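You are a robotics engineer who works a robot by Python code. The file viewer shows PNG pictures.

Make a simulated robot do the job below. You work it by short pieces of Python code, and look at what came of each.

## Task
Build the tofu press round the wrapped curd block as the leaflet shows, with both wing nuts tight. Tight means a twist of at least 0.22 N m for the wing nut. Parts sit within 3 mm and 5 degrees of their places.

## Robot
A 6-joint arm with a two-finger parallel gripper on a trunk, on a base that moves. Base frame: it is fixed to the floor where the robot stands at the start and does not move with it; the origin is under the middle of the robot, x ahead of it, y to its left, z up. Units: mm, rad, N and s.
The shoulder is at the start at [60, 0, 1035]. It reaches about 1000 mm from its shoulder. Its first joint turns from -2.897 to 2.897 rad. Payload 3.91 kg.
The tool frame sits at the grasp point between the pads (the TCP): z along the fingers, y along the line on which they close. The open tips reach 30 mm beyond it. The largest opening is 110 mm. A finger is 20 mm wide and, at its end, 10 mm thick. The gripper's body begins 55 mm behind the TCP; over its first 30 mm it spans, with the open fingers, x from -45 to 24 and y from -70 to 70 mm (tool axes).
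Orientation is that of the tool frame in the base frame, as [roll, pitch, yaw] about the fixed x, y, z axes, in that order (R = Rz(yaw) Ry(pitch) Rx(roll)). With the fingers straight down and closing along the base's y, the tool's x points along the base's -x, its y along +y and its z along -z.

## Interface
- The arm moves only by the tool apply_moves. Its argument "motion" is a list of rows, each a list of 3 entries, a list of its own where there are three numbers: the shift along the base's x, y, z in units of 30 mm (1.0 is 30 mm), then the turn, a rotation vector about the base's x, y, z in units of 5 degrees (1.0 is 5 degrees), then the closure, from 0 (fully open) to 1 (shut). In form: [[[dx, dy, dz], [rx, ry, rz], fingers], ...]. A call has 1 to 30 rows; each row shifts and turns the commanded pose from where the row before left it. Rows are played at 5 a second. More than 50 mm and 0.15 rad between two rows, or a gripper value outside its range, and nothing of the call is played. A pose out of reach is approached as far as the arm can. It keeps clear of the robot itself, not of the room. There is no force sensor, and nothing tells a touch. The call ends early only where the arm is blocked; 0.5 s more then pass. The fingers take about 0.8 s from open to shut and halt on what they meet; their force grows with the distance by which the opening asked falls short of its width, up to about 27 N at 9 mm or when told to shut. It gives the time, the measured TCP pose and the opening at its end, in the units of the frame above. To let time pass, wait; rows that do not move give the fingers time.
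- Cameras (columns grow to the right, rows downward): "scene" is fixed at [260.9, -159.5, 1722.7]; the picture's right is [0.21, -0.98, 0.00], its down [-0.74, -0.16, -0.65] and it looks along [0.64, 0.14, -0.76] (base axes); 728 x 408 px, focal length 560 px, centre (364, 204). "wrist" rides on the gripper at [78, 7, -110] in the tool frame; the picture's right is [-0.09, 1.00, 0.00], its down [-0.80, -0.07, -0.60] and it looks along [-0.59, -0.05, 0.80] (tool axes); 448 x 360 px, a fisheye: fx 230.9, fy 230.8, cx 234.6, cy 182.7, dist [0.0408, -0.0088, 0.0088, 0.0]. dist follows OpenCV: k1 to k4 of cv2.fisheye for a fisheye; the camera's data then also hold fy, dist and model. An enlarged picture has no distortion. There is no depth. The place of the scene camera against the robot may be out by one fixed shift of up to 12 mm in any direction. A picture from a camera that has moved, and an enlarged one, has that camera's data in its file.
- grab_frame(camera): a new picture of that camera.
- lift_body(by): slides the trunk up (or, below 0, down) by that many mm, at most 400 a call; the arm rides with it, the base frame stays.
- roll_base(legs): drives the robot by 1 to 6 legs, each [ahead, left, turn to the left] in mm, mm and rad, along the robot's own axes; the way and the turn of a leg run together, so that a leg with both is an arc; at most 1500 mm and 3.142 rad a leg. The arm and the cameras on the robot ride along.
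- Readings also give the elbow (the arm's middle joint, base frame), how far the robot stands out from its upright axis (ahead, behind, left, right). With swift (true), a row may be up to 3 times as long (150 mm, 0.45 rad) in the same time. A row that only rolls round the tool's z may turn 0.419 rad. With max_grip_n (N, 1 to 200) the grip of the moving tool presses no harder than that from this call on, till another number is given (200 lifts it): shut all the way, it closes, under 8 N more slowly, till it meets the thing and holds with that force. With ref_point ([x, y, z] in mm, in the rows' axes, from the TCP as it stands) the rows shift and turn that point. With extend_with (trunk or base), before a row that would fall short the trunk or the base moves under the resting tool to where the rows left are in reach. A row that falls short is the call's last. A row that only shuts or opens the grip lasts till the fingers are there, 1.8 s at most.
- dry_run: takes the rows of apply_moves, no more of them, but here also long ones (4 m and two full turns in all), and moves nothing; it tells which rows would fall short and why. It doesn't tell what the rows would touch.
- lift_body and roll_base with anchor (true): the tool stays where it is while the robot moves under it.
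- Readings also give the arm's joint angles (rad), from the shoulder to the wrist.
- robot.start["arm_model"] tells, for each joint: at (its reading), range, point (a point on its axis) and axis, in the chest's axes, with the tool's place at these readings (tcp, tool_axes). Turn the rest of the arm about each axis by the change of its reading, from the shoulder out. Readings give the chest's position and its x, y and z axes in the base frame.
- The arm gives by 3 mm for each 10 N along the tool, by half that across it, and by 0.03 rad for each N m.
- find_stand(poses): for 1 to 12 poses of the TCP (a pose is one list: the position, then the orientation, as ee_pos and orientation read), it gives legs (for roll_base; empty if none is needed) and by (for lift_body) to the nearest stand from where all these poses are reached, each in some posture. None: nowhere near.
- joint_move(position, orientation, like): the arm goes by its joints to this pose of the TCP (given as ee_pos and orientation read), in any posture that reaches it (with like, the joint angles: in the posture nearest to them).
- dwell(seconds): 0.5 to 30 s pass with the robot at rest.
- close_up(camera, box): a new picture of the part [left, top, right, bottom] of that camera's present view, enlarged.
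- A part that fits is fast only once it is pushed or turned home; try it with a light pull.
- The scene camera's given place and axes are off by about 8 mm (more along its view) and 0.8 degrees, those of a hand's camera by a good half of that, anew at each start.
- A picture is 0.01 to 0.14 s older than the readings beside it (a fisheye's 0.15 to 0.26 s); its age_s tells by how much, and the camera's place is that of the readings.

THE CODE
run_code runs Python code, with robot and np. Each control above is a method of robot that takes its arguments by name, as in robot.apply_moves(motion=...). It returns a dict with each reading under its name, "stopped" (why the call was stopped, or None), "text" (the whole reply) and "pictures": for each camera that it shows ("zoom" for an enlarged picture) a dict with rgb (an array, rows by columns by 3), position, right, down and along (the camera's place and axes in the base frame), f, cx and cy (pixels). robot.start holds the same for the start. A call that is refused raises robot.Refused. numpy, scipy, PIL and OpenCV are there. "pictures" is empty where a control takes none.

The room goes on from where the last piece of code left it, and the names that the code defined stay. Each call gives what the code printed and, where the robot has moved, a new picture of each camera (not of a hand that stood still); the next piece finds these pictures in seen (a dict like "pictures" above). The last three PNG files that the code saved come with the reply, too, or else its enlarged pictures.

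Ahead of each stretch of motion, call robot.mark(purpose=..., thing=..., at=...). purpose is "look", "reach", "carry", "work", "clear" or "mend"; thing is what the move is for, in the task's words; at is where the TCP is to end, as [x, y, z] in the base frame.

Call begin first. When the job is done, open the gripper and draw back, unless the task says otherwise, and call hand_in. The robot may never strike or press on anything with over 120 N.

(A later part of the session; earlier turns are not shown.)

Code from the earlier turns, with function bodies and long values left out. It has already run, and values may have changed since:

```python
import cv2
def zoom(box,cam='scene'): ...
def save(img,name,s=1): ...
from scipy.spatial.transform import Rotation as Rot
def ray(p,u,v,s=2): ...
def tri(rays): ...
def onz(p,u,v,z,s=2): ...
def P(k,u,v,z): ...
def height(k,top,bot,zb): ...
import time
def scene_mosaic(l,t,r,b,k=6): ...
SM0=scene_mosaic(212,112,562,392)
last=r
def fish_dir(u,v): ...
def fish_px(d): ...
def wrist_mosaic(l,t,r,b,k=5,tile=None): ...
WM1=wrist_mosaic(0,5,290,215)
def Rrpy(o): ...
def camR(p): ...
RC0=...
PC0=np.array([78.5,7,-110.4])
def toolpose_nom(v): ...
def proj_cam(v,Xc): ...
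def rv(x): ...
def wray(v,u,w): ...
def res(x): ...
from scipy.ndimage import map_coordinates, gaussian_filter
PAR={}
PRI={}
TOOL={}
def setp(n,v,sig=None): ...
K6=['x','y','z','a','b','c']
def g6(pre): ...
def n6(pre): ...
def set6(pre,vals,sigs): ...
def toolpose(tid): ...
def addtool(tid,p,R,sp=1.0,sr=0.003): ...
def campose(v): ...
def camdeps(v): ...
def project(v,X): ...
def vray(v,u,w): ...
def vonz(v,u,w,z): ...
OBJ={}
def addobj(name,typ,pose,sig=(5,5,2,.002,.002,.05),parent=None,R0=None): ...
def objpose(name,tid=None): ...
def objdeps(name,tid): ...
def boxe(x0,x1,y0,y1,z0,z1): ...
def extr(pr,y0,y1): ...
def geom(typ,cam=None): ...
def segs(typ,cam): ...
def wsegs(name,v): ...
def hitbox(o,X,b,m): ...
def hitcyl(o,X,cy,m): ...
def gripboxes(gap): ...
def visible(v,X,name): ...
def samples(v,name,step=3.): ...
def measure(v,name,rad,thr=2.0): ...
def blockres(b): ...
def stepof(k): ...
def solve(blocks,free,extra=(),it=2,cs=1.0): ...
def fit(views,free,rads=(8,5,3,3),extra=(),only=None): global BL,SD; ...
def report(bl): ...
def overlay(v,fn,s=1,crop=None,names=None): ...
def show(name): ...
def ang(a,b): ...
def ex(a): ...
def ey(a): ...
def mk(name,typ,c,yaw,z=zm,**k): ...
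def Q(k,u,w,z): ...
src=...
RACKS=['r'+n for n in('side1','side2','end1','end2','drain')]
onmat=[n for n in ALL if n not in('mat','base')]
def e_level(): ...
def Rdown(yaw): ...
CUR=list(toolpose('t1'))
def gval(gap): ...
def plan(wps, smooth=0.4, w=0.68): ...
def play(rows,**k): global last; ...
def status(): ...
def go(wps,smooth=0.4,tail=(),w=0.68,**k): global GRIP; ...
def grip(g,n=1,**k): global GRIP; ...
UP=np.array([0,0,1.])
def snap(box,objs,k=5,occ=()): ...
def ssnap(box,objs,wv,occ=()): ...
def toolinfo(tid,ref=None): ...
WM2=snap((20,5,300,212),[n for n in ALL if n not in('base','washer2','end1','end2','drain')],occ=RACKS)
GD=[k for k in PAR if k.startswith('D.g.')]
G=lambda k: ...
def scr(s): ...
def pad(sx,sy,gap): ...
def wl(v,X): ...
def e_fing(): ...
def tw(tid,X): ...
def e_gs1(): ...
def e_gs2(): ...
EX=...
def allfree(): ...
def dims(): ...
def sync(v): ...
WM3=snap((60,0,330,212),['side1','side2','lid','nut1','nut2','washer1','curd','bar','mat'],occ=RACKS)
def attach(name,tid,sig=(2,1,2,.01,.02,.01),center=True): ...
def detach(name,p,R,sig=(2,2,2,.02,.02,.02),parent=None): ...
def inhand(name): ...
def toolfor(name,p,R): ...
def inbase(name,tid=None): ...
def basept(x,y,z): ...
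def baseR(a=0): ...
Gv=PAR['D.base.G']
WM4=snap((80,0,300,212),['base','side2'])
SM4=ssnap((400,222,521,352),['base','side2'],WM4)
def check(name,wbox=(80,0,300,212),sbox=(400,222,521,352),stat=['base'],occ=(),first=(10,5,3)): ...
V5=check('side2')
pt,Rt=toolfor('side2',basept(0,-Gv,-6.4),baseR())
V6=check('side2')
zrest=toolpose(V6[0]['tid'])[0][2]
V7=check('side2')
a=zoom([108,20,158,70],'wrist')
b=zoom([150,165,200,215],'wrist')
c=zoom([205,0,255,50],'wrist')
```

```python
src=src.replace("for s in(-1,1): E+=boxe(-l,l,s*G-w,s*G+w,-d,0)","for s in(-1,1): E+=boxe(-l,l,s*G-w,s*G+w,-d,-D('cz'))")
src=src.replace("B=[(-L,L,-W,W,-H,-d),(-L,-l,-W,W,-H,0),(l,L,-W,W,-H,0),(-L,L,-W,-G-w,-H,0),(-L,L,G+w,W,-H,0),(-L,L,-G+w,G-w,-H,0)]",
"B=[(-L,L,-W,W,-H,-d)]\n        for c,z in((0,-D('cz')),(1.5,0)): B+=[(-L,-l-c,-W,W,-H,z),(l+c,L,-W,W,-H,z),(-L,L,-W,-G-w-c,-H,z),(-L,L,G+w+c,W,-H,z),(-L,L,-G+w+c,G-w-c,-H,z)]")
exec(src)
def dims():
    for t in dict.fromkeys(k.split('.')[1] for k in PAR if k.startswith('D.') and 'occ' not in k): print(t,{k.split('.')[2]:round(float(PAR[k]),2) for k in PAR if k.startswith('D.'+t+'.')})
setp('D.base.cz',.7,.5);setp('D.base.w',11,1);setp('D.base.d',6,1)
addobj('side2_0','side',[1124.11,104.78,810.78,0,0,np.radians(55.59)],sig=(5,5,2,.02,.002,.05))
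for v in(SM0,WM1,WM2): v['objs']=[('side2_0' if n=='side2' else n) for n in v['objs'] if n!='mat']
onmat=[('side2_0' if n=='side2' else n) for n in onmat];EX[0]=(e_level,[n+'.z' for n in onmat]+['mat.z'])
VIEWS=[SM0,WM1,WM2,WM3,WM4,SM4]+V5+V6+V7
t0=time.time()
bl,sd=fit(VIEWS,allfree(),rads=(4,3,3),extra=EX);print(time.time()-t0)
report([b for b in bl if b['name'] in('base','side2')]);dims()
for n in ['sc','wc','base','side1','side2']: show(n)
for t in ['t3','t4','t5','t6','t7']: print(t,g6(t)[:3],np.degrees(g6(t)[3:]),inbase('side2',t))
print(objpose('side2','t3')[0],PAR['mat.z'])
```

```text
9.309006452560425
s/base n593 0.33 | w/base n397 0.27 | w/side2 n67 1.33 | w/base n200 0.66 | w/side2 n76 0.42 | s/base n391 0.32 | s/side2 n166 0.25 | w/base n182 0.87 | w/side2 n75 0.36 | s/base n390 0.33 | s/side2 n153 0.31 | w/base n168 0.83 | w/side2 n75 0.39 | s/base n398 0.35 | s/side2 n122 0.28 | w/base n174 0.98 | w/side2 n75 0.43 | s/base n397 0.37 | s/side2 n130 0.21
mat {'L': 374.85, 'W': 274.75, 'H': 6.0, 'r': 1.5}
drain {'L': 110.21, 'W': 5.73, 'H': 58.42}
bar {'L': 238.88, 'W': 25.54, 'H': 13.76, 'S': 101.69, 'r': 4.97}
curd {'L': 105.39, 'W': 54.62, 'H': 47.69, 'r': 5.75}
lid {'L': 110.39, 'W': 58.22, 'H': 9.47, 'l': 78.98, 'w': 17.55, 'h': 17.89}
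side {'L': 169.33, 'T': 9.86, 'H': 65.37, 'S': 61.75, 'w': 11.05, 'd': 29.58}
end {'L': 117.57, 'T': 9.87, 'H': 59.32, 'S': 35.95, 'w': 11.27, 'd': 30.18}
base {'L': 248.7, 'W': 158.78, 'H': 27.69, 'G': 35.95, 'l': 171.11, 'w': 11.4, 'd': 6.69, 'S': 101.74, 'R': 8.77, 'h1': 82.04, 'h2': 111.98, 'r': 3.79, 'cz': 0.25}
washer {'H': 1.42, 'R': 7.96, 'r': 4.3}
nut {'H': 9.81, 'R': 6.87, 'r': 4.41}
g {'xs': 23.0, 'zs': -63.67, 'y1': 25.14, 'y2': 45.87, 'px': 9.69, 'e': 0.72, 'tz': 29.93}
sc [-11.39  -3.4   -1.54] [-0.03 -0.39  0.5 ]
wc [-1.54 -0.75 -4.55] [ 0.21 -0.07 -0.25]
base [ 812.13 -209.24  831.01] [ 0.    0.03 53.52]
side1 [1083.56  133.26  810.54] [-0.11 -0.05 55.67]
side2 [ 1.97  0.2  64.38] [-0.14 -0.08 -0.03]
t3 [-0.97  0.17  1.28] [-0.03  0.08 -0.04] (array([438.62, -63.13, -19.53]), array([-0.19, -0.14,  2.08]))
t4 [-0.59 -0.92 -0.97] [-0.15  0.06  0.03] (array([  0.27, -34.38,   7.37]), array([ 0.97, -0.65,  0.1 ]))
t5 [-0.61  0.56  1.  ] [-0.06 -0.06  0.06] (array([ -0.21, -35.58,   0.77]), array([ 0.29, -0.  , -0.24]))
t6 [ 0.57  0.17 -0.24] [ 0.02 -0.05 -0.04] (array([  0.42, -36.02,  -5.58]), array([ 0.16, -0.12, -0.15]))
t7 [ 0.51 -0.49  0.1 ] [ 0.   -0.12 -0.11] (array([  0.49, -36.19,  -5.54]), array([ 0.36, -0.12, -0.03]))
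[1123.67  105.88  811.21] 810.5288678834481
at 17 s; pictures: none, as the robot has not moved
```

```python
def fix(name,tid,local=None):
    if local is None:
        p,R=objpose(name,tid);pb,Rb=objpose('base');detach(name,Rb.T@(p-pb),Rb.T@R,parent='base',sig=(1,1,1,.01,.01,.01))
    else: addobj(name,OBJ[name]['typ'],local,parent='base',sig=(1,1,1,.01,.01,.01))
def clone(name,new):
    OBJ[new]=dict(OBJ[name])
    for k in K6: PAR[new+'.'+k]=PAR[name+'.'+k];PRI[new+'.'+k]=PRI[name+'.'+k]
Gv=PAR['D.base.G']
clone('side2','sideF');fix('sideF','t7',[0.3,-Gv,-5.7,0,0,0])
c0=CUR[0].copy()
robot.mark(purpose='clear',thing='side wall',at=(c0+UP*40).tolist())
grip(gval(26))
p,R=objpose('side1');yaw=PAR['side1.c'];top=p+UP*PAR['D.side.H']
robot.mark(purpose='reach',thing='side wall',at=top.tolist())
go([(c0+UP*45,None,None,150),(basept(25,-36,165),None,None,220),(top+UP*100-ex(yaw)*40,Rdown(yaw),None,235),(top+UP*50,None,None,180),(top+UP*20,None,None,120),(top,None,gval(20),70)],tail=[1.0])
```

```text
t 18.1 ee [ 840.5 -232.1  891.4] ee-cmd [ 1.61  0.51 -1.04] rot [-0.32 -0.13 -0.03] gap 25.6 q [0.208, 0.908, 0.0, 1.257, 0.003, 0.979, 1.415]
t 22.5 ee [1087.5  136.1  874.1] ee-cmd [ 3.94  2.84 -1.81] rot [-0.46  0.14  0.08] gap 9.8 q [-0.545, 0.986, 0.0, 1.148, -0.007, 1.007, 2.133]
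at 23 s; pictures: scene, wrist
```

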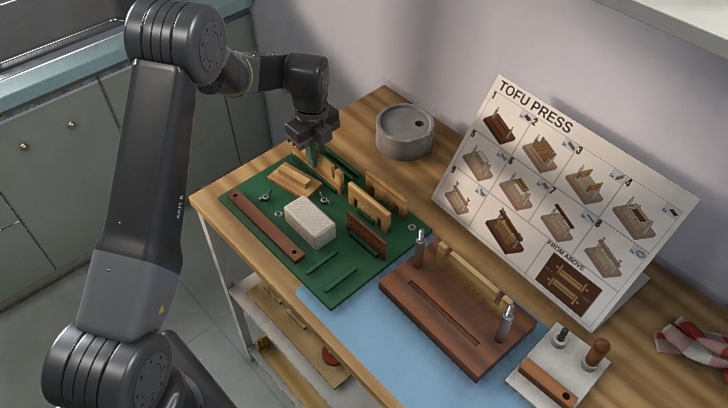

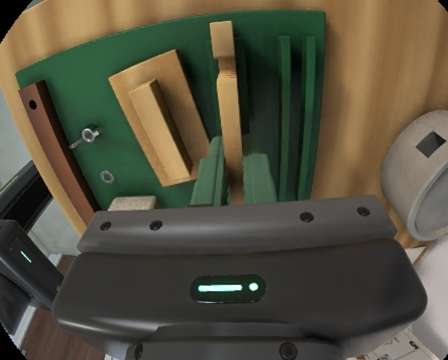

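```python
def seed(w):
    p,R=TOOL[w['tid']];d=np.r_[CUR[0]-p,Rot.from_matrix(CUR[1]@R.T).as_rotvec()]*.3
    for k,vv in zip(n6(w['tid']),d): PAR[k]=vv
def locate(box,stat,occ=(),k=5):
    w=snap(box,stat,occ=occ,k=k);seed(w)
    fit([w],n6(w['tid']),rads=(20,10,5,3));report(BL);toolinfo(w['tid']);return w
clone('side1','side1_0')
for v in VIEWS: v['objs']=[('side1_0' if n=='side1' else n) for n in v['objs']]
onmat=[('side1_0' if n=='side1' else n) for n in onmat];EX[0]=(e_level,[n+'.z' for n in onmat]+['mat.z'])
W8=locate((20,10,260,212),['lid','nut1','washer1','curd','bar'],occ=RACKS+['side1'])
attach('side1',W8['tid']);PAR['side1.y']=0.1;PRI['side1.y']=(0.1,.3);W8['objs'].append('side1');W8['occ']=RACKS
fit([W8],n6('side1'),rads=(10,6,3,3),only=['side1']);report(BL);show('side1');print(inhand('side1'))
S8=scene_mosaic(400,222,521,352);S8['objs']=['base','sideF']
fit([S8],['sideF.x','sideF.z','sideF.b','sideF.a'],rads=(4,3,3));report(BL);show('sideF')
overlay(W8,'o1.png',.6)
```

```text
w/lid n194 0.38 | w/nut1 n62 1.02 | w/washer1 n48 0.15 | w/curd n14 0.14 | w/bar n77 0.16
t8 vis [1084.95  134.52  874.42] vis-cmd [ 1.38  1.27 -1.49] [-0.21 -0.1   0.04]  camread-cmd [ 2.15  2.75 -2.09] [-0.18  0.26 -0.02]
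w/side1 n57 0.27
side1 [-1.19 -0.18 63.96] [ 0.27 -0.56 -0.07]
(array([-1.19, -0.18, 63.96]), array([[ 1.  ,  0.  , -0.01],
       [ 0.  , -1.  ,  0.01],
       [-0.01, -0.01, -1.  ]]))
s/base n409 0.41 | s/sideF n189 0.18
sideF [  0.65 -35.95  -5.92] [ 0.3  -0.11  0.  ]
at 23 s; pictures: o1.png
```

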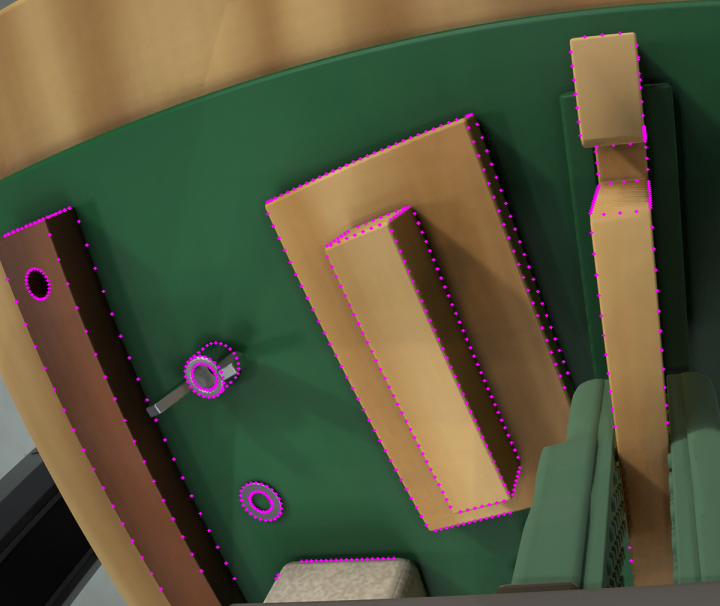

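```python
RI=np.diag([1.,-1,-1])
def rebase(name,R0=RI,sig=(2,.4,1,.004,.02,.003)):
    p,R=inhand(name);addobj(name,OBJ[name]['typ'],list(p)+list(Rot.from_matrix(R0.T@R).as_euler('xyz')),sig=sig,parent='tool',R0=R0)
rebase('side2');show('side2');rebase('side1');show('side1')
for k in 'yac': PAR['side1.'+k]=PAR['side2.'+k];PRI['side1.'+k]=(PAR['side2.'+k],PRI['side1.'+k][1])
sync(W8)
pt,Rt=toolfor('side1',basept(0.4,Gv,3),baseR())
c0=CUR[0].copy()
robot.mark(purpose='carry',thing='side wall',at=(pt-UP*9).tolist())
go([(c0+UP*20,None,None,70),(c0+UP*100,None,None,170),(basept(230,42,150),Rt,None,230),(pt+UP*78,Rt,None,220),(pt+UP*18,None,None,130),(pt,None,None,50)])
V9=check('side1',wbox=(150,0,380,212),sbox=(385,240,506,365),stat=['base','sideF'])
overlay(V9[1],'o1.png',1)
```

```text
side2 [ 1.97  0.2  64.38] [-0.11  0.33  0.13]
side1 [-1.19 -0.18 63.96] [ 0.37 -0.73 -0.11]
t 26.9 ee [ 786.1 -186.9  898.8] ee-cmd [ 1.51 -1.02  0.85] rot [ 0.19 -0.01  0.13] gap 9.8 q [0.216, 0.778, 0.0, 1.497, -0.014, 0.866, 1.415]
w/base n111 1.25 | w/sideF n114 0.26 | w/side1 n58 0.41 | s/base n192 0.23 | s/sideF n62 0.09 | s/side1 n173 0.28
t9 vis [ 785.11 -186.65  900.05] vis-cmd [ 0.52 -0.76  2.1 ] [ 0.43 -0.13  0.3 ]  camread-cmd [-0.09 -0.89  1.75] [ 0.34 -0.07  0.2 ]
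side1 [-1.84  0.11 63.75] [-0.01 -0.27  0.01]
in base (array([-0.07, 35.33,  5.3 ]), array([ 0.24, -0.  ,  0.17]))
at 27 s; pictures: scene, wrist, o1.png
```

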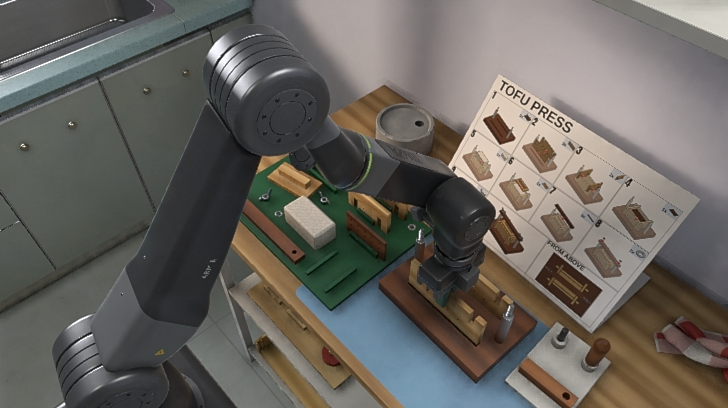

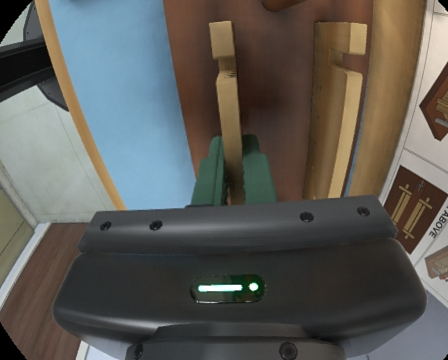

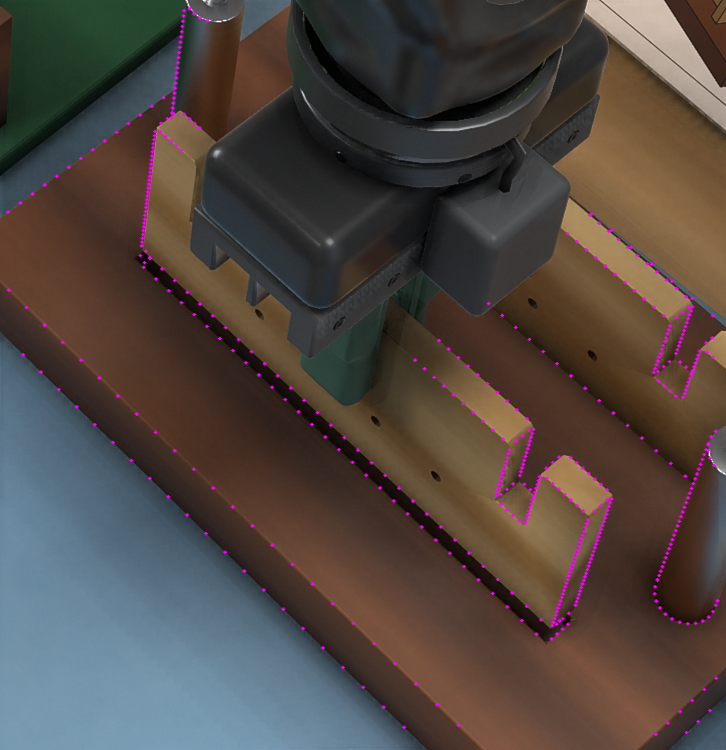

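```python
sync(V9[0])
pt,Rt=toolfor('side1',basept(0.4,Gv,-5.8),baseR())
robot.mark(purpose='work',thing='side wall',at=pt.tolist())
go([(pt+UP*8,Rt,None,15),(pt+UP*3,None,None,15),(pt-UP*8.5,None,None,20)],smooth=.2)
V10=check('side1',wbox=(150,0,380,212),sbox=(385,240,506,365),stat=['base','sideF'])
zb=inbase('side1',V10[0]['tid'])[0][2]
if zb<-5:
    zrest=toolpose(V10[0]['tid'])[0][2];c=CUR[0].copy()
    go([(np.r_[c[:2],zrest+2.2],None,None,30)],smooth=0.01)
    V11=check('side1',wbox=(150,0,380,212),sbox=(385,240,506,365),stat=['base','sideF'])
save(V10[1]['rgb'][::2,::2],'o1.png')
```

```text
t 28.6 ee [ 785.2 -186.2  891.3] ee-cmd [ 0.55 -0.43 10.84] rot [-1.   -0.17 -0.45] gap 10.0 q [0.215, 0.792, 0.0, 1.51, -0.019, 0.827, 1.429]
w/base n86 0.74 | w/sideF n87 0.51 | w/side1 n63 0.43 | s/base n186 0.29 | s/sideF n60 0.08 | s/side1 n173 0.46
t10 vis [ 784.52 -186.02  892.01] vis-cmd [-0.12 -0.26 11.55] [-0.58 -0.1  -0.45]  camread-cmd [ 0.74 -0.88  9.91] [-0.81 -0.17 -0.4 ]
side1 [-1.41  0.34 61.07] [-0.11 -0.74  0.09]
in base (array([ 0.12, 35.23, -0.05]), array([-0.53, -0.1 , -0.37]))
at 29 s; pictures: scene, wrist, o1.png
```

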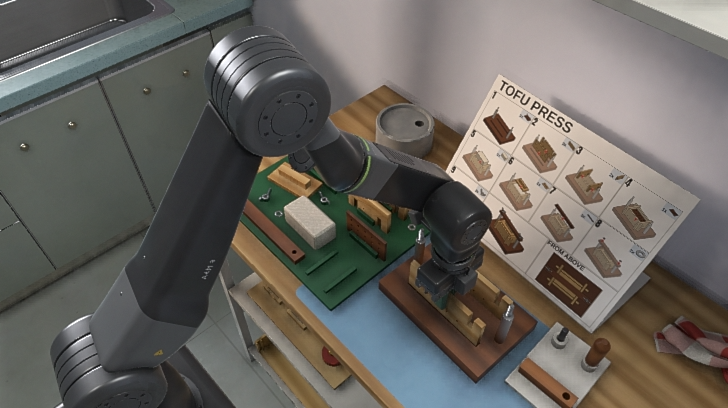

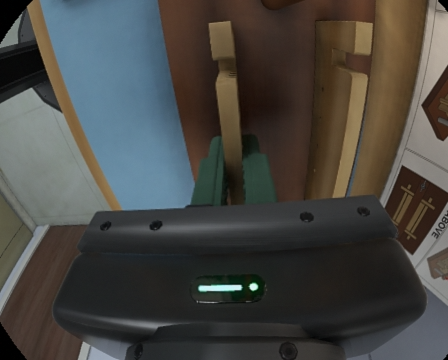

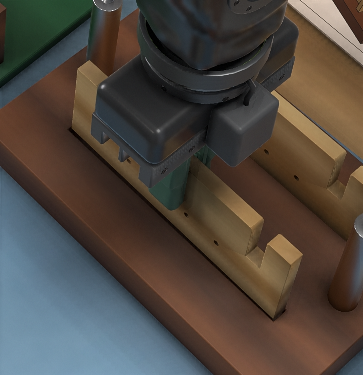

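```python
def nudge(dp=(0,0,0),dr=(0,0,0),sp=20,smooth=0.01):
    go([(CUR[0]+np.array(dp,float),rv(np.radians(dr))@CUR[1],None,sp)],smooth=smooth)
print(np.degrees(Rot.from_matrix(toolfor('side1',basept(0,Gv,0),baseR())[1]@CUR[1].T).as_rotvec()))
CUR[1]=rv(np.radians([-0.28,0.2,-0.25]))@CUR[1]   # undo the transient part of earlier syncs
pt,Rt=toolfor('side1',basept(0.3,Gv,0.8),baseR())
robot.mark(purpose='mend',thing='side wall',at=pt.tolist())
go([(np.r_[CUR[0][:2],pt[2]],None,None,40),(pt,Rt,None,10)],smooth=.2)
V11=check('side1',wbox=(150,0,380,212),sbox=(385,240,506,365),stat=['base','sideF'])
save(V11[1]['rgb'][::2,::2],'o1.png')
```

```text
[-0.32  0.36 -0.08]
t 29.7 ee [ 785.1 -186.8  891.8] ee-cmd [ 0.57 -1.08 -1.06] rot [-0.17 -0.13  0.08] gap 9.6 q [0.215, 0.789, 0.0, 1.51, -0.021, 0.84, 1.421]
w/base n89 1.17 | w/sideF n112 0.30 | w/side1 n62 0.46 | s/base n188 0.26 | s/sideF n60 0.07 | s/side1 n173 0.24
t11 vis [ 784.91 -187.16  892.31] vis-cmd [ 0.38 -1.44 -0.55] [-0.05 -0.19 -0.17]  camread-cmd [-0.73 -1.96  0.09] [-0.15 -0.05  0.1 ]
side1 [-1.26  0.19 61.48] [-0.16 -0.79  0.08]
in base (array([-0.41, 34.76, -0.16]), array([-0.23, -0.15, -0.17]))
at 30 s; pictures: scene, wrist, o1.png
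```

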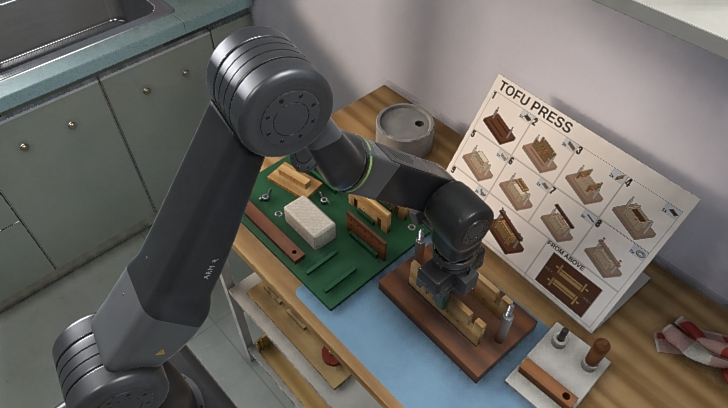

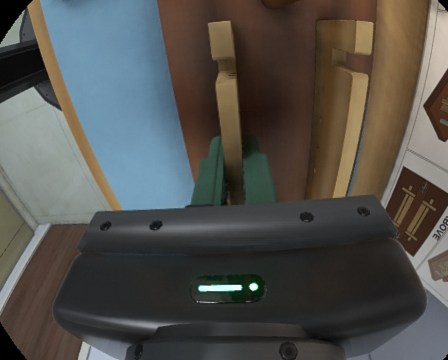

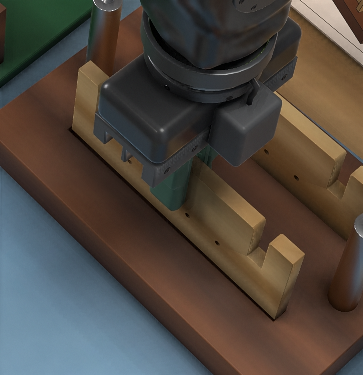

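```python
Rb=baseR()
d=Rb@np.array([0.7,1.25,0])
c=CUR[0].copy()
go([(c+d+UP*.5,rv([0,0,np.radians(.12)])@CUR[1],None,5),(c+d-UP*3,None,None,10)],smooth=.01)
V12=check('side1',wbox=(150,0,380,212),sbox=(385,240,506,365),stat=['base','sideF'])
save(V12[1]['rgb'][::2,::2],'o1.png')
```

```text
t 30.6 ee [ 784.8 -183.3  892.6] ee-cmd [0.86 1.11 2.74] rot [-0.26 -0.06 -0.09] gap 9.6 q [0.213, 0.787, 0.0, 1.517, -0.023, 0.833, 1.426]
w/base n91 1.30 | w/sideF n112 0.20 | w/side1 n62 0.34 | s/base n183 0.41 | s/sideF n60 0.08 | s/side1 n170 0.23
t12 vis [ 783.69 -184.85  892.78] vis-cmd [-0.25 -0.44  2.91] [-0.14 -0.09 -0.12]  camread-cmd [-1.83 -1.05  2.37] [-0.24 -0.06 -0.11]
side1 [-1.02  0.2  61.94] [-0.2  -0.95  0.06]
in base (array([ 0.82, 37.12, -0.16]), array([-0.25, -0.18, -0.03]))
at 31 s; pictures: scene, wrist, o1.png
```

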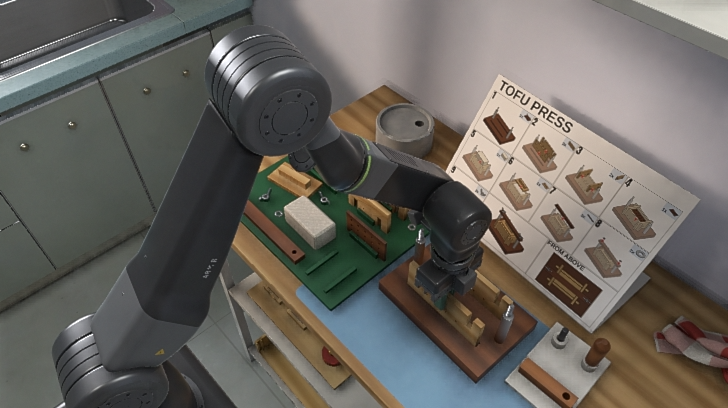

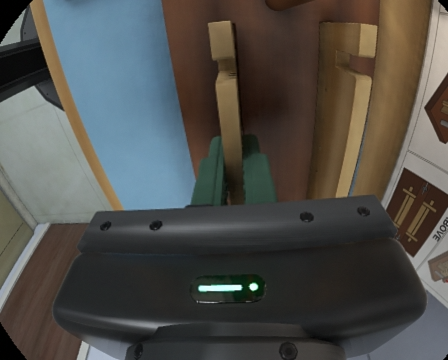

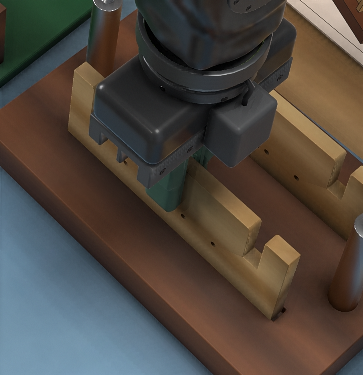

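```python
d=Rb@np.array([-0.55,-1.35,0])
c=CUR[0].copy()
go([(c+UP*1.3,None,None,10),(c+d+UP*1.3,None,None,3)],smooth=.01,tail=[1,1,1])
V13=check('side1',wbox=(150,0,380,212),sbox=(385,240,506,365),stat=['base','sideF'])
save(V13[1]['rgb'][::2,::2],'o1.png')
```

```text
t 32.1 ee [ 784.4 -185.4  891.3] ee-cmd [-0.3   0.26  0.14] rot [-0.28  0.11 -0.15] gap 9.6 q [0.213, 0.789, 0.0, 1.511, -0.023, 0.841, 1.428]
w/base n88 1.41 | w/sideF n109 0.27 | w/side1 n61 0.31 | s/base n184 0.30 | s/sideF n60 0.07 | s/side1 n172 0.16
t13 vis [ 783.85 -185.42  892.19] vis-cmd [-0.85  0.24  1.03] [-0.05  0.1  -0.15]  camread-cmd [-1.87  2.33  0.31] [ 0.08  0.12 -0.14]
side1 [-1.11  0.16 61.04] [-0.11 -0.9   0.03]
in base (array([ 0.34, 36.92,  0.16]), array([ 0.05, -0.1 , -0.08]))
at 32 s; pictures: scene, wrist, o1.png
```

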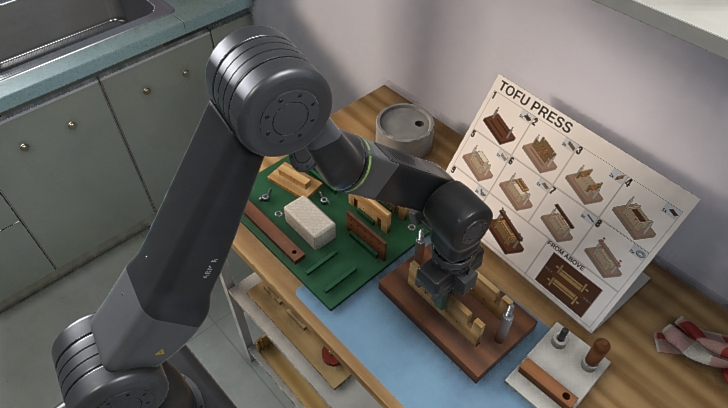

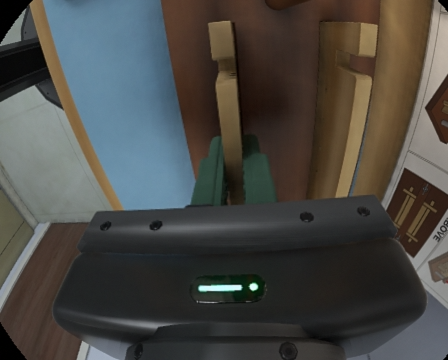

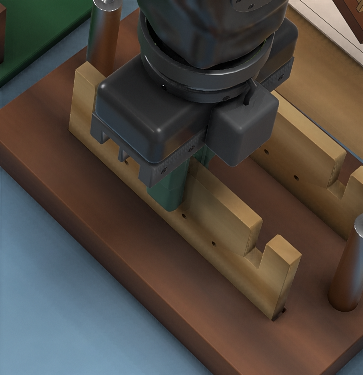

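```python
d=Rb@np.array([-0.1,-1.1,0])
c=CUR[0].copy()
go([(c+d,None,None,4)],smooth=.01,tail=[1,1])
V14=check('side1',wbox=(150,0,380,212),sbox=(385,240,506,365),stat=['base','sideF'])
save(V14[1]['rgb'][::2,::2],'o1.png')
```

```text
t 33.1 ee [ 785.2 -186.   889.8] ee-cmd [-0.32  0.39 -1.36] rot [-0.06  0.02  0.02] gap 9.6 q [0.215, 0.794, 0.0, 1.506, -0.019, 0.84, 1.421]
w/base n88 0.99 | w/sideF n110 0.29 | w/side1 n63 0.21 | s/base n186 0.43 | s/sideF n60 0.08 | s/side1 n172 0.27
t14 vis [ 784.53 -186.8   891.62] vis-cmd [-0.99 -0.41  0.46] [ 0.05  0.01 -0.03]  camread-cmd [-0.27 -0.28 -1.58] [ 0.17  0.02 -0.01]
side1 [-1.01  0.1  62.14] [-0.16 -0.93  0.  ]
in base (array([-0.15, 35.59, -1.52]), array([-0.01, -0.25,  0.01]))
at 33 s; pictures: scene, wrist, o1.png
```

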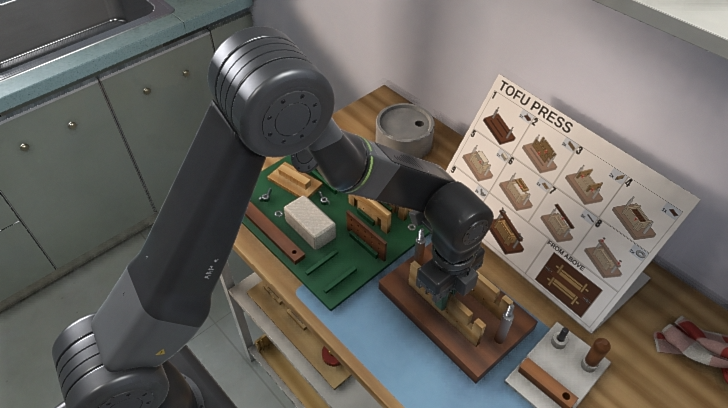

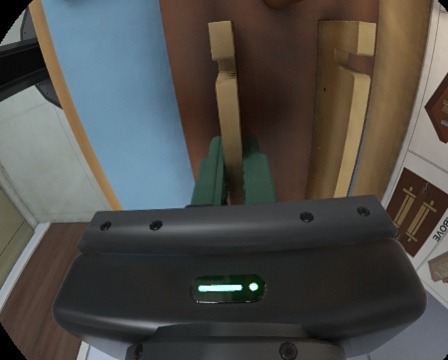

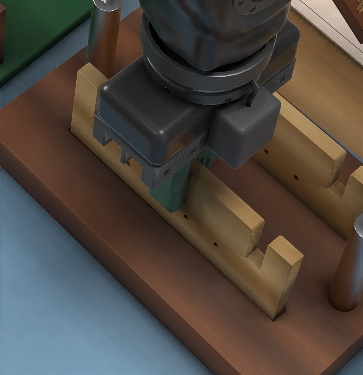

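```python
c=CUR[0].copy()
robot.mark(purpose='work',thing='side wall',at=(c-UP*4).tolist())
go([(c+Rb@np.array([.3,.2,0])-UP*13,None,None,20)],smooth=.2)
V15=check('side1',wbox=(150,0,380,212),sbox=(385,240,506,365),stat=['base','sideF'])
zb=inbase('side1',V15[0]['tid'])[0][2]
if zb<-5:
    zrest=toolpose(V15[0]['tid'])[0][2];c=CUR[0].copy()
    go([(np.r_[c[:2],zrest+2.0],None,None,30)],smooth=0.01,tail=[1])
    V16=check('side1',wbox=(150,0,380,212),sbox=(385,240,506,365),stat=['base','sideF'])
save(V15[1]['rgb'][::2,::2],'o1.png')
```

```text
t 34.2 ee [ 785.4 -186.4  885.4] ee-cmd [-0.14 -0.37  7.24] rot [-0.34 -0.07 -0.21] gap 9.6 q [0.213, 0.805, 0.0, 1.508, -0.023, 0.824, 1.426]
w/base n82 1.57 | w/sideF n103 0.20 | w/side1 n61 0.42 | s/base n185 0.40 | s/sideF n60 0.08 | s/side1 n140 0.23
t15 vis [ 784.91 -186.42  886.17] vis-cmd [-0.63 -0.39  8.01] [-0.18 -0.04 -0.08]  camread-cmd [-0.36  0.69  8.39] [-0.25 -0.05 -0.03]
side1 [-1.06  0.13 61.15] [-0.06 -0.94  0.1 ]
in base (array([ 0.19, 35.29, -5.97]), array([-0.1 , -0.11,  0.05]))
t 35.2 ee [ 786.5 -185.7  887.9] ee-cmd [ 0.96  0.33 -0.27] rot [-0.29 -0.1  -0.21] gap 9.6 q [0.215, 0.798, 0.0, 1.511, -0.021, 0.829, 1.424]
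w/base n81 1.28 | w/sideF n104 0.27 | w/side1 n62 0.53 | s/base n185 0.42 | s/sideF n58 0.08 | s/side1 n140 0.24
t16 vis [ 784.43 -186.67  887.26] vis-cmd [-1.11 -0.64 -0.91] [-0.17 -0.16 -0.15]  camread-cmd [-0.95 -0.72 -1.51] [-0.03 -0.01 -0.24]
side1 [-0.97  0.12 61.07] [-0.03 -1.02  0.09]
in base (array([-0.12, 35.44, -4.8 ]), array([-0.15, -0.27, -0.02]))
at 35 s; pictures: scene, wrist, o1.png
```

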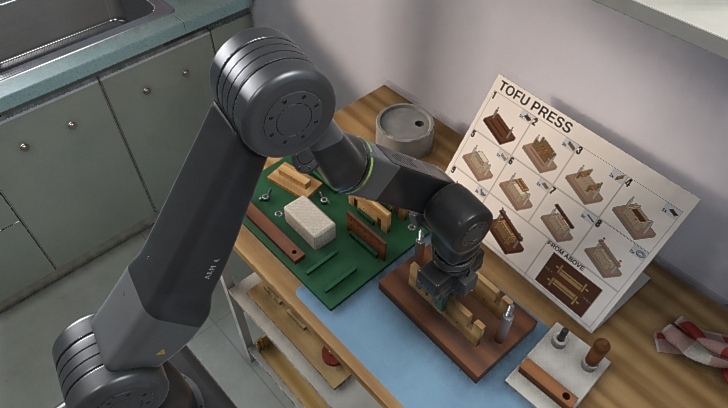

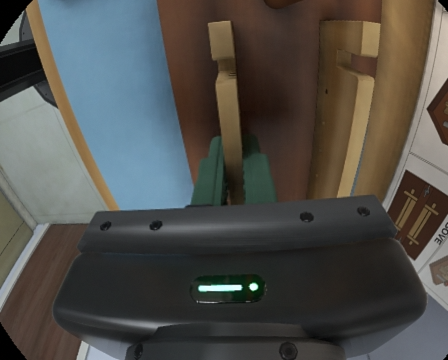

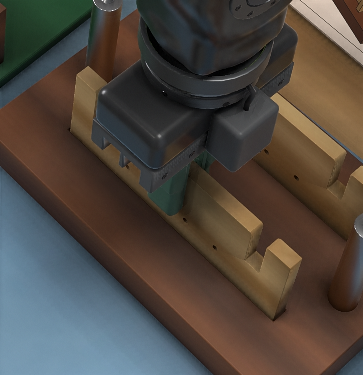

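```python
setp('sideF.a',0,.02)
VS=V9+V12+V13+V14+V16
fr=n6('sideF')+sum([n6(v['tid']) for v in VS if v['cam']=='wrist'],[])
fit([dict(v,objs=['base','sideF'],occ=['side1']) for v in VS]+[S8],fr,rads=(4,3,3));show('sideF');print({k:round(SD[k],4) for k in n6('sideF')})
overlay(V16[0],'o1.png',1)
```

```text
sideF [  0.88 -35.75  -6.24] [ 0.66 -0.23  0.03]
{'sideF.x': np.float64(0.0545), 'sideF.y': np.float64(0.0723), 'sideF.z': np.float64(0.1057), 'sideF.a': np.float64(0.0011), 'sideF.b': np.float64(0.0008), 'sideF.c': np.float64(0.0006)}
at 35 s; pictures: o1.png
```

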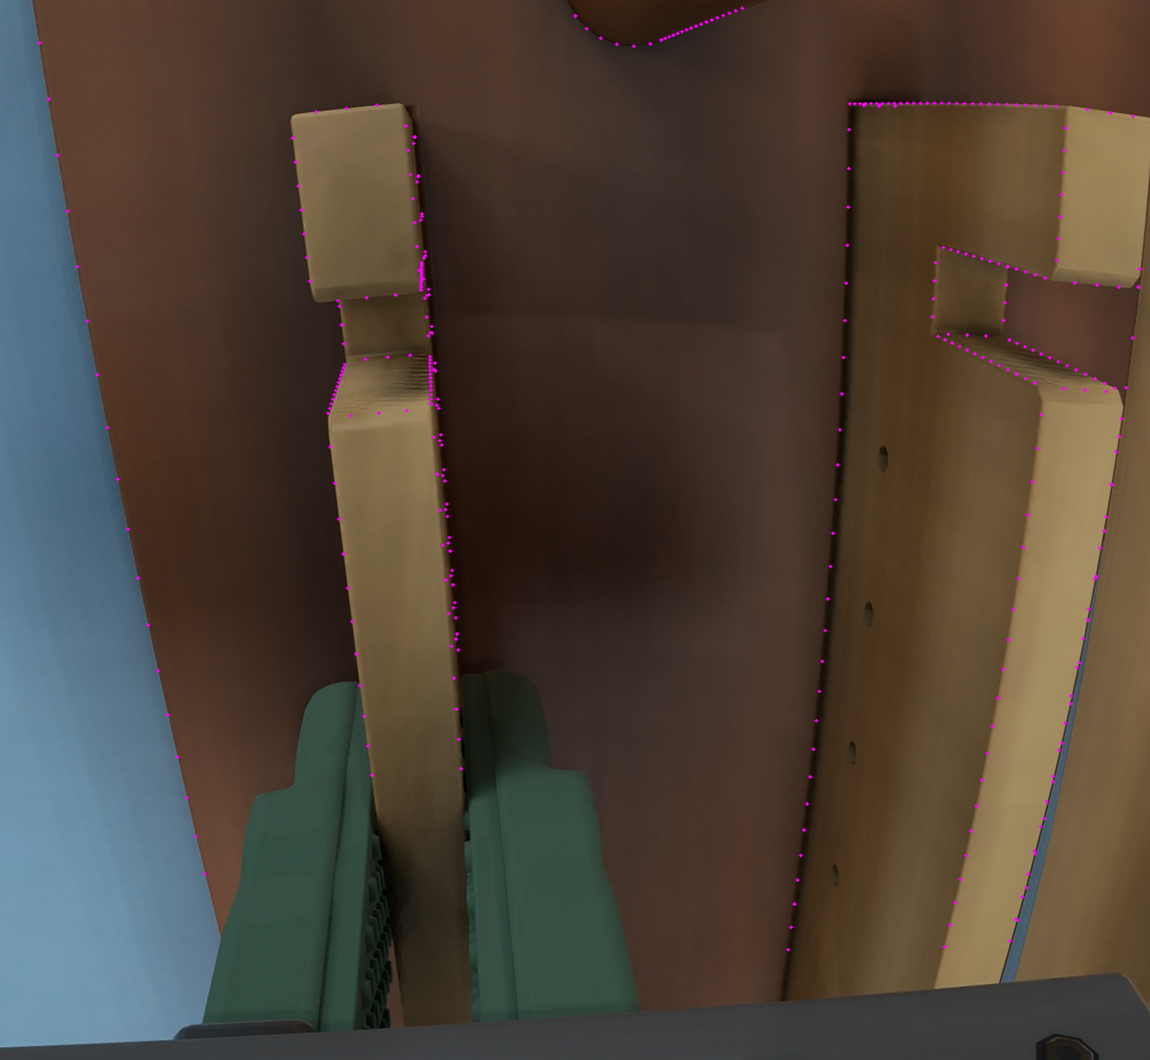

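```python
def shift(a,b,box):
    l,t,r,bt=box
    def pre(im):
        g=gaussian_filter(np.log(im[t:bt,l:r].astype(np.float32)+10),(1,1,0));return np.sqrt((np.gradient(g,axis=0)**2+np.gradient(g,axis=1)**2).sum(2)).astype(np.float32)
    M=np.eye(2,3,dtype=np.float32)
    cc,M=cv2.findTransformECC(pre(a),pre(b),M,cv2.MOTION_TRANSLATION,(3,100,1e-6),None,1);return np.round(M[:,2],2),round(cc,2)
for nm,box in dict(leftpost=(222,108,298,180),rightpost=(605,432,690,490),stud=(90,30,165,135)).items():
    print(nm,'pressed->pulled',shift(V6[1]['rgb'],V7[1]['rgb'],box),'pressed->released',shift(V6[1]['rgb'],S8['rgb'],box),'pulled->released',shift(V7[1]['rgb'],S8['rgb'],box))
for nm,box in dict(leftpost=(140,130,200,200),rightpost=(535,470,620,545)).items():
    print('2nd',nm,shift(V15[1]['rgb'],V16[1]['rgb'],box))
save(np.hstack([v['rgb'][90:280,190:330] for v in(V6[1],V7[1],S8)]),'o1.png',2.5)
```

```text
leftpost pressed->pulled (array([ 0.21, -0.68], dtype=float32), 0.92) pressed->released (array([-0.88, -0.32], dtype=float32), 0.81) pulled->released (array([0.26, 1.74], dtype=float32), 0.46)
rightpost pressed->pulled (array([ 0.75, -1.23], dtype=float32), 0.85) pressed->released (array([-0.46, -0.51], dtype=float32), 0.99) pulled->released (array([-1.24,  0.71], dtype=float32), 0.87)
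stud pressed->pulled (array([-0.02, -0.01], dtype=float32), 1.0) pressed->released (array([ 0.02, -0.02], dtype=float32), 0.98) pulled->released (array([ 0.01, -0.01], dtype=float32), 0.98)
2nd leftpost (array([ 1.25, -1.43], dtype=float32), 0.99)
2nd rightpost (array([1.12, 0.14], dtype=float32), 1.0)
at 35 s; pictures: o1.png
```

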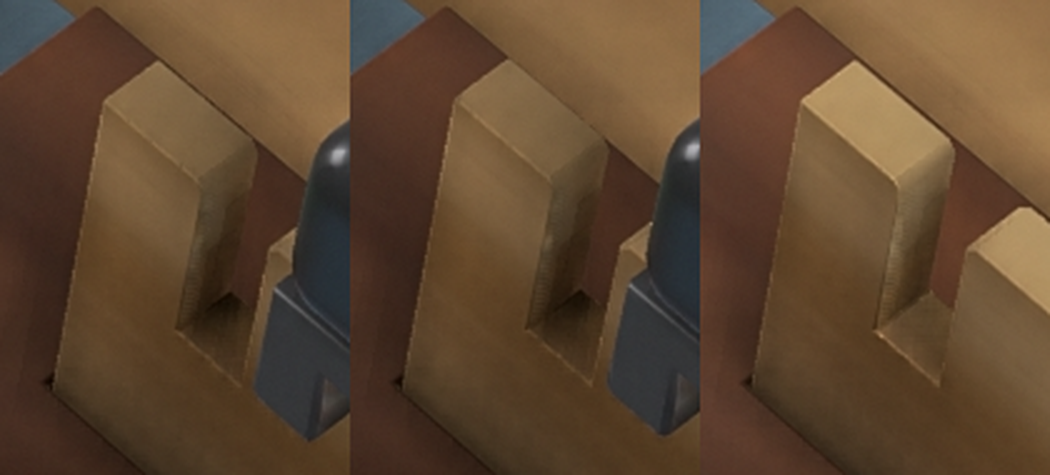

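```python
c=CUR[0].copy()
robot.mark(purpose='work',thing='side wall',at=(c-UP*2).tolist())
go([(c+Rb@np.array([.4,.5,0])-UP*4.5,None,None,20)],smooth=.01)
robot.mark(purpose='clear',thing='side wall',at=(c+UP*40).tolist())
grip(gval(26))
clone('side1','sideN');fix('sideN','t16',[0.3,35.8,-5.9,0,0,0])
c0=CUR[0].copy();CUR[0]=CUR[0]+np.array([-.5,-.3,-.5])
p,R=objpose('end1');yaw=PAR['end1.c'];top=p+UP*(PAR['D.end.H']+11)
robot.mark(purpose='reach',thing='end wall',at=top.tolist())
go([(c0+UP*50,None,None,150),(basept(20,34,168),None,None,220),(top+UP*112-ex(yaw)*70,Rdown(yaw),None,235),(top+UP*45,None,None,180),(top+UP*18,None,None,120),(top,None,gval(20),70)],tail=[gval(20),1.0])
```

```text
t 35.9 ee [ 785.4 -185.8  886.4] ee-cmd [ 0.02 -0.39  2.73] rot [-0.33 -0.15 -0.15] gap 9.6 q [0.213, 0.799, 0.0, 1.513, -0.023, 0.822, 1.428]
t 36.7 ee [ 785.5 -186.8  882.1] ee-cmd [ 0.12 -1.39 -1.57] rot [-0.26 -0.06 -0.15] gap 25.7 q [0.213, 0.805, 0.0, 1.515, -0.023, 0.817, 1.426]
t 41.1 ee [988.3  -5.3 882.4] ee-cmd [0.37 1.31 1.55] rot [-0.24  0.05  0.02] gap 9.0 q [-0.274, 0.88, 0.0, 1.353, -0.005, 0.906, 1.864]
at 41 s; pictures: scene, wrist
```

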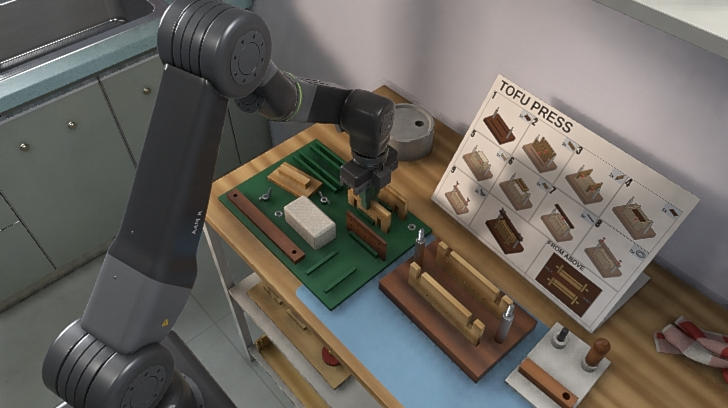

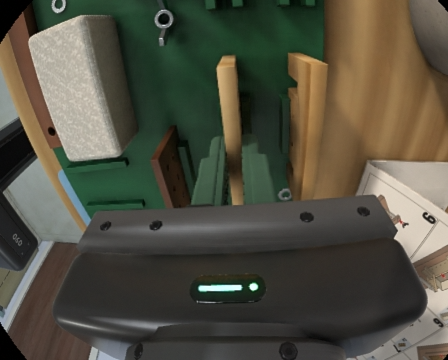

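```python
def retire(name):
    global onmat
    clone(name,name+'_0')
    for v in VIEWS: v['objs']=[(name+'_0' if n==name else n) for n in v['objs']]
    onmat=[(name+'_0' if n==name else n) for n in onmat];EX[0]=(e_level,[n+'.z' for n in onmat]+['mat.z'])
def grab(name,tid,sym=True,sig=(2,.2,.7,.002,.02,.002)):
    attach(name,tid);rebase(name,sig=sig)
    if sym:
        for k,vv in (('y',.15),('a',-.001),('c',.001)): setp(name+'.'+k,vv,PRI[name+'.'+k][1])
retire('end1')
W17=locate((30,0,335,212),['curd','nut2','drain','end2','washer2'],occ=RACKS+['end1'])
grab('end1',W17['tid']);W17['objs'].append('end1');W17['occ']=RACKS
S17=ssnap((330,170,451,238),['end1','end2','drain'],W17,occ=RACKS)
fit([W17,S17],n6('end1')+n6(W17['tid']),rads=(8,5,3,3));report(BL);show('end1');toolinfo(W17['tid'])
SB=scene_mosaic(376,222,540,385);SB['objs']=['base','sideF','sideN']
for n,y in(('sideF',-Gv),('sideN',Gv)): set6(n,[.3,y,-6,0,0,0],[1,.6,.1,.0005,.0005,.005])
fit([SB],n6('sideF')+n6('sideN'),rads=(4,3,3));report(BL);show('sideF');show('sideN')
overlay(SB,'o1.png',1)
```

```text
w/curd n102 0.28 | w/nut2 n58 0.42 | w/drain n60 1.11 | w/end2 n152 0.78 | w/washer2 n14 0.69
t17 vis [987.01  -6.14 882.04] vis-cmd [-0.91  0.47  1.18] [-0.23  0.14  0.09]  camread-cmd [-1.59  1.28 -0.82] [-0.13 -0.    0.01]
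w/curd n102 0.34 | w/nut2 n58 0.40 | w/drain n60 1.16 | w/end2 n152 0.87 | w/washer2 n14 0.61 | w/end1 n52 0.30 | s/end1 n123 0.21 | s/end2 n106 0.19 | s/drain n68 0.33
end1 [ 0.43  0.24 71.47] [-0.29 -0.35  0.03]
t17 vis [986.98  -6.16 882.04] vis-cmd [-0.95  0.45  1.19] [-0.22  0.12  0.08]  camread-cmd [-1.59  1.28 -0.82] [-0.13 -0.    0.01]
s/base n454 0.48 | s/sideF n189 0.19 | s/sideN n220 0.20
sideF [  0.64 -36.31  -5.98] [ 0.   -0.   -0.07]
sideN [ 0.66 35.44 -5.98] [ 0.01 -0.01 -0.04]
at 41 s; pictures: o1.png
```

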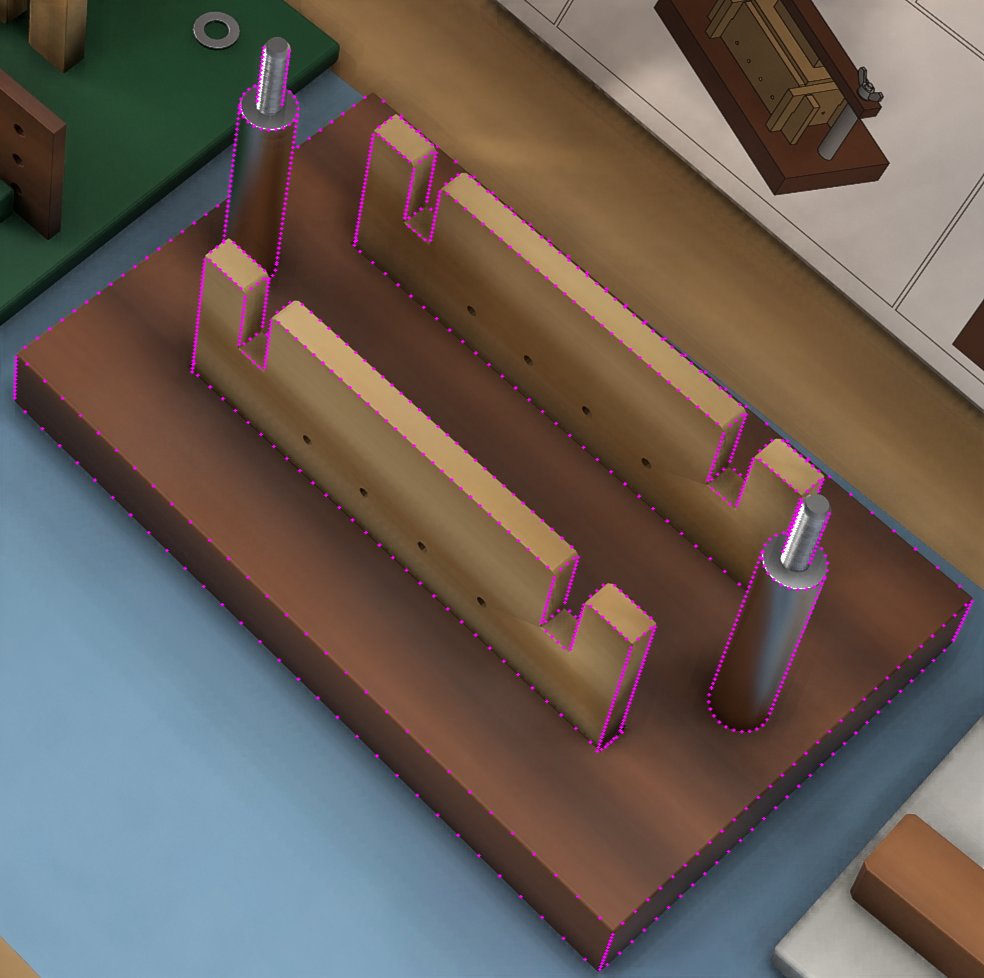

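```python
src2=r'''
def extr2(pr,y0,y1,r,cam,inside=False):
    pr=np.array(pr,float);n=len(pr);ar=np.sum(pr[:,0]*np.roll(pr[:,1],-1)-np.roll(pr[:,0],-1)*pr[:,1]);sg=np.sign(ar)
    d=pr-np.roll(pr,1,0);d/=np.linalg.norm(d,axis=1)[:,None];N=sg*np.stack([d[:,1],0*d[:,0],-d[:,0]],1)
    A=[];Bq=[];N1=[];N2=[];CV=[]
    for i in range(n):
        a,b=pr[i-1],pr[i]
        for y,s in((y0,-1),(y1,1)): A.append((a[0],y,a[1]));Bq.append((b[0],y,b[1]));N1.append(N[i]);N2.append((0,s,0));CV.append(1)
        j=(i+1)%n;A.append((b[0],y0,b[1]));Bq.append((b[0],y1,b[1]));N1.append(N[i]);N2.append(N[j]);CV.append(sg*(d[i,0]*d[j,1]-d[i,1]*d[j,0])>0)
    A,Bq,N1,N2,CV=[np.array(q,float) for q in(A,Bq,N1,N2,CV)]
    if cam is not None:
        out=[]
        for X in(A,Bq):
            w=cam-X;w1=(w*N1).sum(1);w2=(w*N2).sum(1);h=np.hypot(w1,w2)+1e-9;sil=w1*w2<0
            c1=np.where(sil,abs(w2)/h,.7071);c2=np.where(sil,abs(w1)/h,.7071);vis=(w1>0)|(w2>0)
            out.append(X+(r*CV*vis)[:,None]*((c1-1)[:,None]*N1+(c2-1)[:,None]*N2))
        A,Bq=out
    return list(np.stack([A,Bq],1))
_geom0=geom
def shr(B,m): return [(b[0]+m,b[1]-m,b[2]+m,b[3]-m,b[4]+m,b[5]-m) for b in B]
def geom(typ,cam=None):
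    if typ not in('drain','bar','lid','side','end','base'): return _geom0(typ,cam)
    global extr
    r=PAR['D.%s.bv'%typ];e0=extr
    extr=lambda pr,y0,y1:extr2(pr,y0,y1,(0 if (typ=='base' and y1-y0<30) else r),cam)
    try: E,B,C,Y=_geom0(typ,cam)
    finally: extr=e0
    m=max(r,0)*.32
    if typ=='base':
        L,W,H=[PAR['D.base.'+k] for k in 'LWH'];L/=2;W/=2
        B=[(max(b[0],-L+m),min(b[1],L-m),max(b[2],-W+m),min(b[3],W-m),b[4]+m,min(b[5],-m*(b[5]>-1e-6))) for b in B]
    else: B=shr(B,m)
    return E,B,C,Y
def camdeps(v): return n6('sc')+['D.cam.s'] if v['cam']=='scene' else n6('wc')+n6(v['tid'])+['D.cam.w']
def project(v,X):
    p,R=campose(v);Xc=(np.asarray(X,float)-p)@R;s=1+PAR['D.cam.'+v['cam'][0]]/1000;return proj_cam(v,Xc*[s,s,1])
'''
exec(src2)
for t in('drain','bar','lid','side','end','base'): setp('D.%s.bv'%t,.5,.5)
setp('D.cam.s',0,3);setp('D.cam.w',0,3)
def wl(v,X):
    d=g6('wc');s=1+PAR['D.cam.w']/1000;return proj_cam(v,((np.array(X)-PC0-d[:3])@(rv(d[3:])@RC0))*[s,s,1])
EX[1]=(e_fing,n6('wc')+GD+['D.cam.w']);EX[2]=(e_gs1,EX[2][1]+['D.cam.s']);EX[3]=(e_gs2,EX[3][1]+['D.cam.s'])
W8['objs']=[n for n in W8['objs'] if n!='side1'];W8['occ']=RACKS+['side1_0']
V9s=[dict(V9[0],objs=['base','sideF'],occ=['side1'])]
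VIEWS=[SM0,WM1,WM2,WM3,WM4,SM4]+V5+[W8,W17,S17,SB]+V9s
def freefor(views):
    names=set(['sc','wc','D','mat'])
    for v in views:
        names|=set(v['objs'])
        if v.get('tid'): names.add(v['tid'])
    return [k for k in PAR if k.split('.')[0] in names and 'occ' not in k]
WM3['objs']=[n for n in WM3['objs'] if n!='side2'];WM3['occ']=RACKS+['side2']
t0=time.time()
bl,sd=fit(VIEWS,freefor(VIEWS),rads=(4,3,3),extra=EX);print(time.time()-t0)
report([b for b in bl if b['name'] in('base','drain','end2','sideF','sideN')]);dims()
for n in ['sc','wc','base','sideF','sideN','end1','end2','drain','mat']: show(n)
print({k:round(float(sd[k]),2) for k in sd if 'bv' in k or 'cam' in k})
```

```text
17.098227500915527
s/drain n121 0.31 | s/end2 n175 0.21 | s/base n594 0.25 | w/drain n119 0.19 | w/end2 n42 0.15 | w/base n395 0.17 | w/base n201 0.57 | s/base n391 0.29 | w/base n183 0.86 | s/base n389 0.27 | w/drain n60 0.16 | w/end2 n149 0.34 | s/end2 n107 0.31 | s/drain n68 0.16 | s/base n455 0.38 | s/sideF n187 0.15 | s/sideN n216 0.25 | w/base n114 0.58 | w/sideF n120 0.22
mat {'L': 374.85, 'W': 274.75, 'H': 6.0, 'r': 1.5}
drain {'L': 110.77, 'W': 5.92, 'H': 58.84, 'bv': 0.45}
bar {'L': 239.18, 'W': 25.61, 'H': 13.79, 'S': 101.79, 'r': 4.98, 'bv': 0.1}
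curd {'L': 105.7, 'W': 54.7, 'H': 47.81, 'r': 5.93}
lid {'L': 110.59, 'W': 58.49, 'H': 9.59, 'l': 79.27, 'w': 17.75, 'h': 17.86, 'bv': 0.34}
side {'L': 169.69, 'T': 10.0, 'H': 65.55, 'S': 61.85, 'w': 10.93, 'd': 30.05, 'bv': 0.36}
end {'L': 117.9, 'T': 10.13, 'H': 59.79, 'S': 35.86, 'w': 11.01, 'd': 30.22, 'bv': 0.65}
base {'L': 249.49, 'W': 159.53, 'H': 27.96, 'G': 36.0, 'l': 171.29, 'w': 11.47, 'd': 6.71, 'S': 101.86, 'R': 8.82, 'h1': 82.08, 'h2': 112.01, 'r': 3.83, 'cz': 0.45, 'bv': 0.99}
washer {'H': 1.44, 'R': 7.97, 'r': 4.31}
nut {'H': 9.86, 'R': 6.89, 'r': 4.4}
g {'xs': 23.07, 'zs': -64.03, 'y1': 25.15, 'y2': 45.89, 'px': 9.69, 'e': 0.76, 'tz': 29.72}
cam {'s': 0.84, 'w': 0.02}
sc [-12.71  -3.     0.02] [-0.05 -0.39  0.48]
wc [-1.44 -0.76 -4.92] [ 0.21 -0.08 -0.26]
base [ 812.03 -209.24  830.84] [ 0.    0.01 53.52]
sideF [  0.68 -36.36  -6.03] [-0.   -0.01 -0.08]
sideN [ 0.63 35.56 -5.98] [ 0.   -0.01 -0.04]
end1 [ 0.49  0.29 71.49] [-0.26 -0.32  0.14]
end2 [1029.03  -34.71  810.23] [-0.17 -0.03 55.62]
drain [914.35 -16.67 810.22] [-0.15 -0.01 55.68]
mat [974.84  92.49 810.22] [ 0.    0.   55.72]
{'D.drain.bv': 0.45, 'D.bar.bv': 0.17, 'D.lid.bv': 0.21, 'D.side.bv': 0.09, 'D.end.bv': 0.2, 'D.base.bv': 0.25, 'D.cam.s': 1.45, 'D.cam.w': 0.61}
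at 41 s; pictures: none, as the robot has not moved
```

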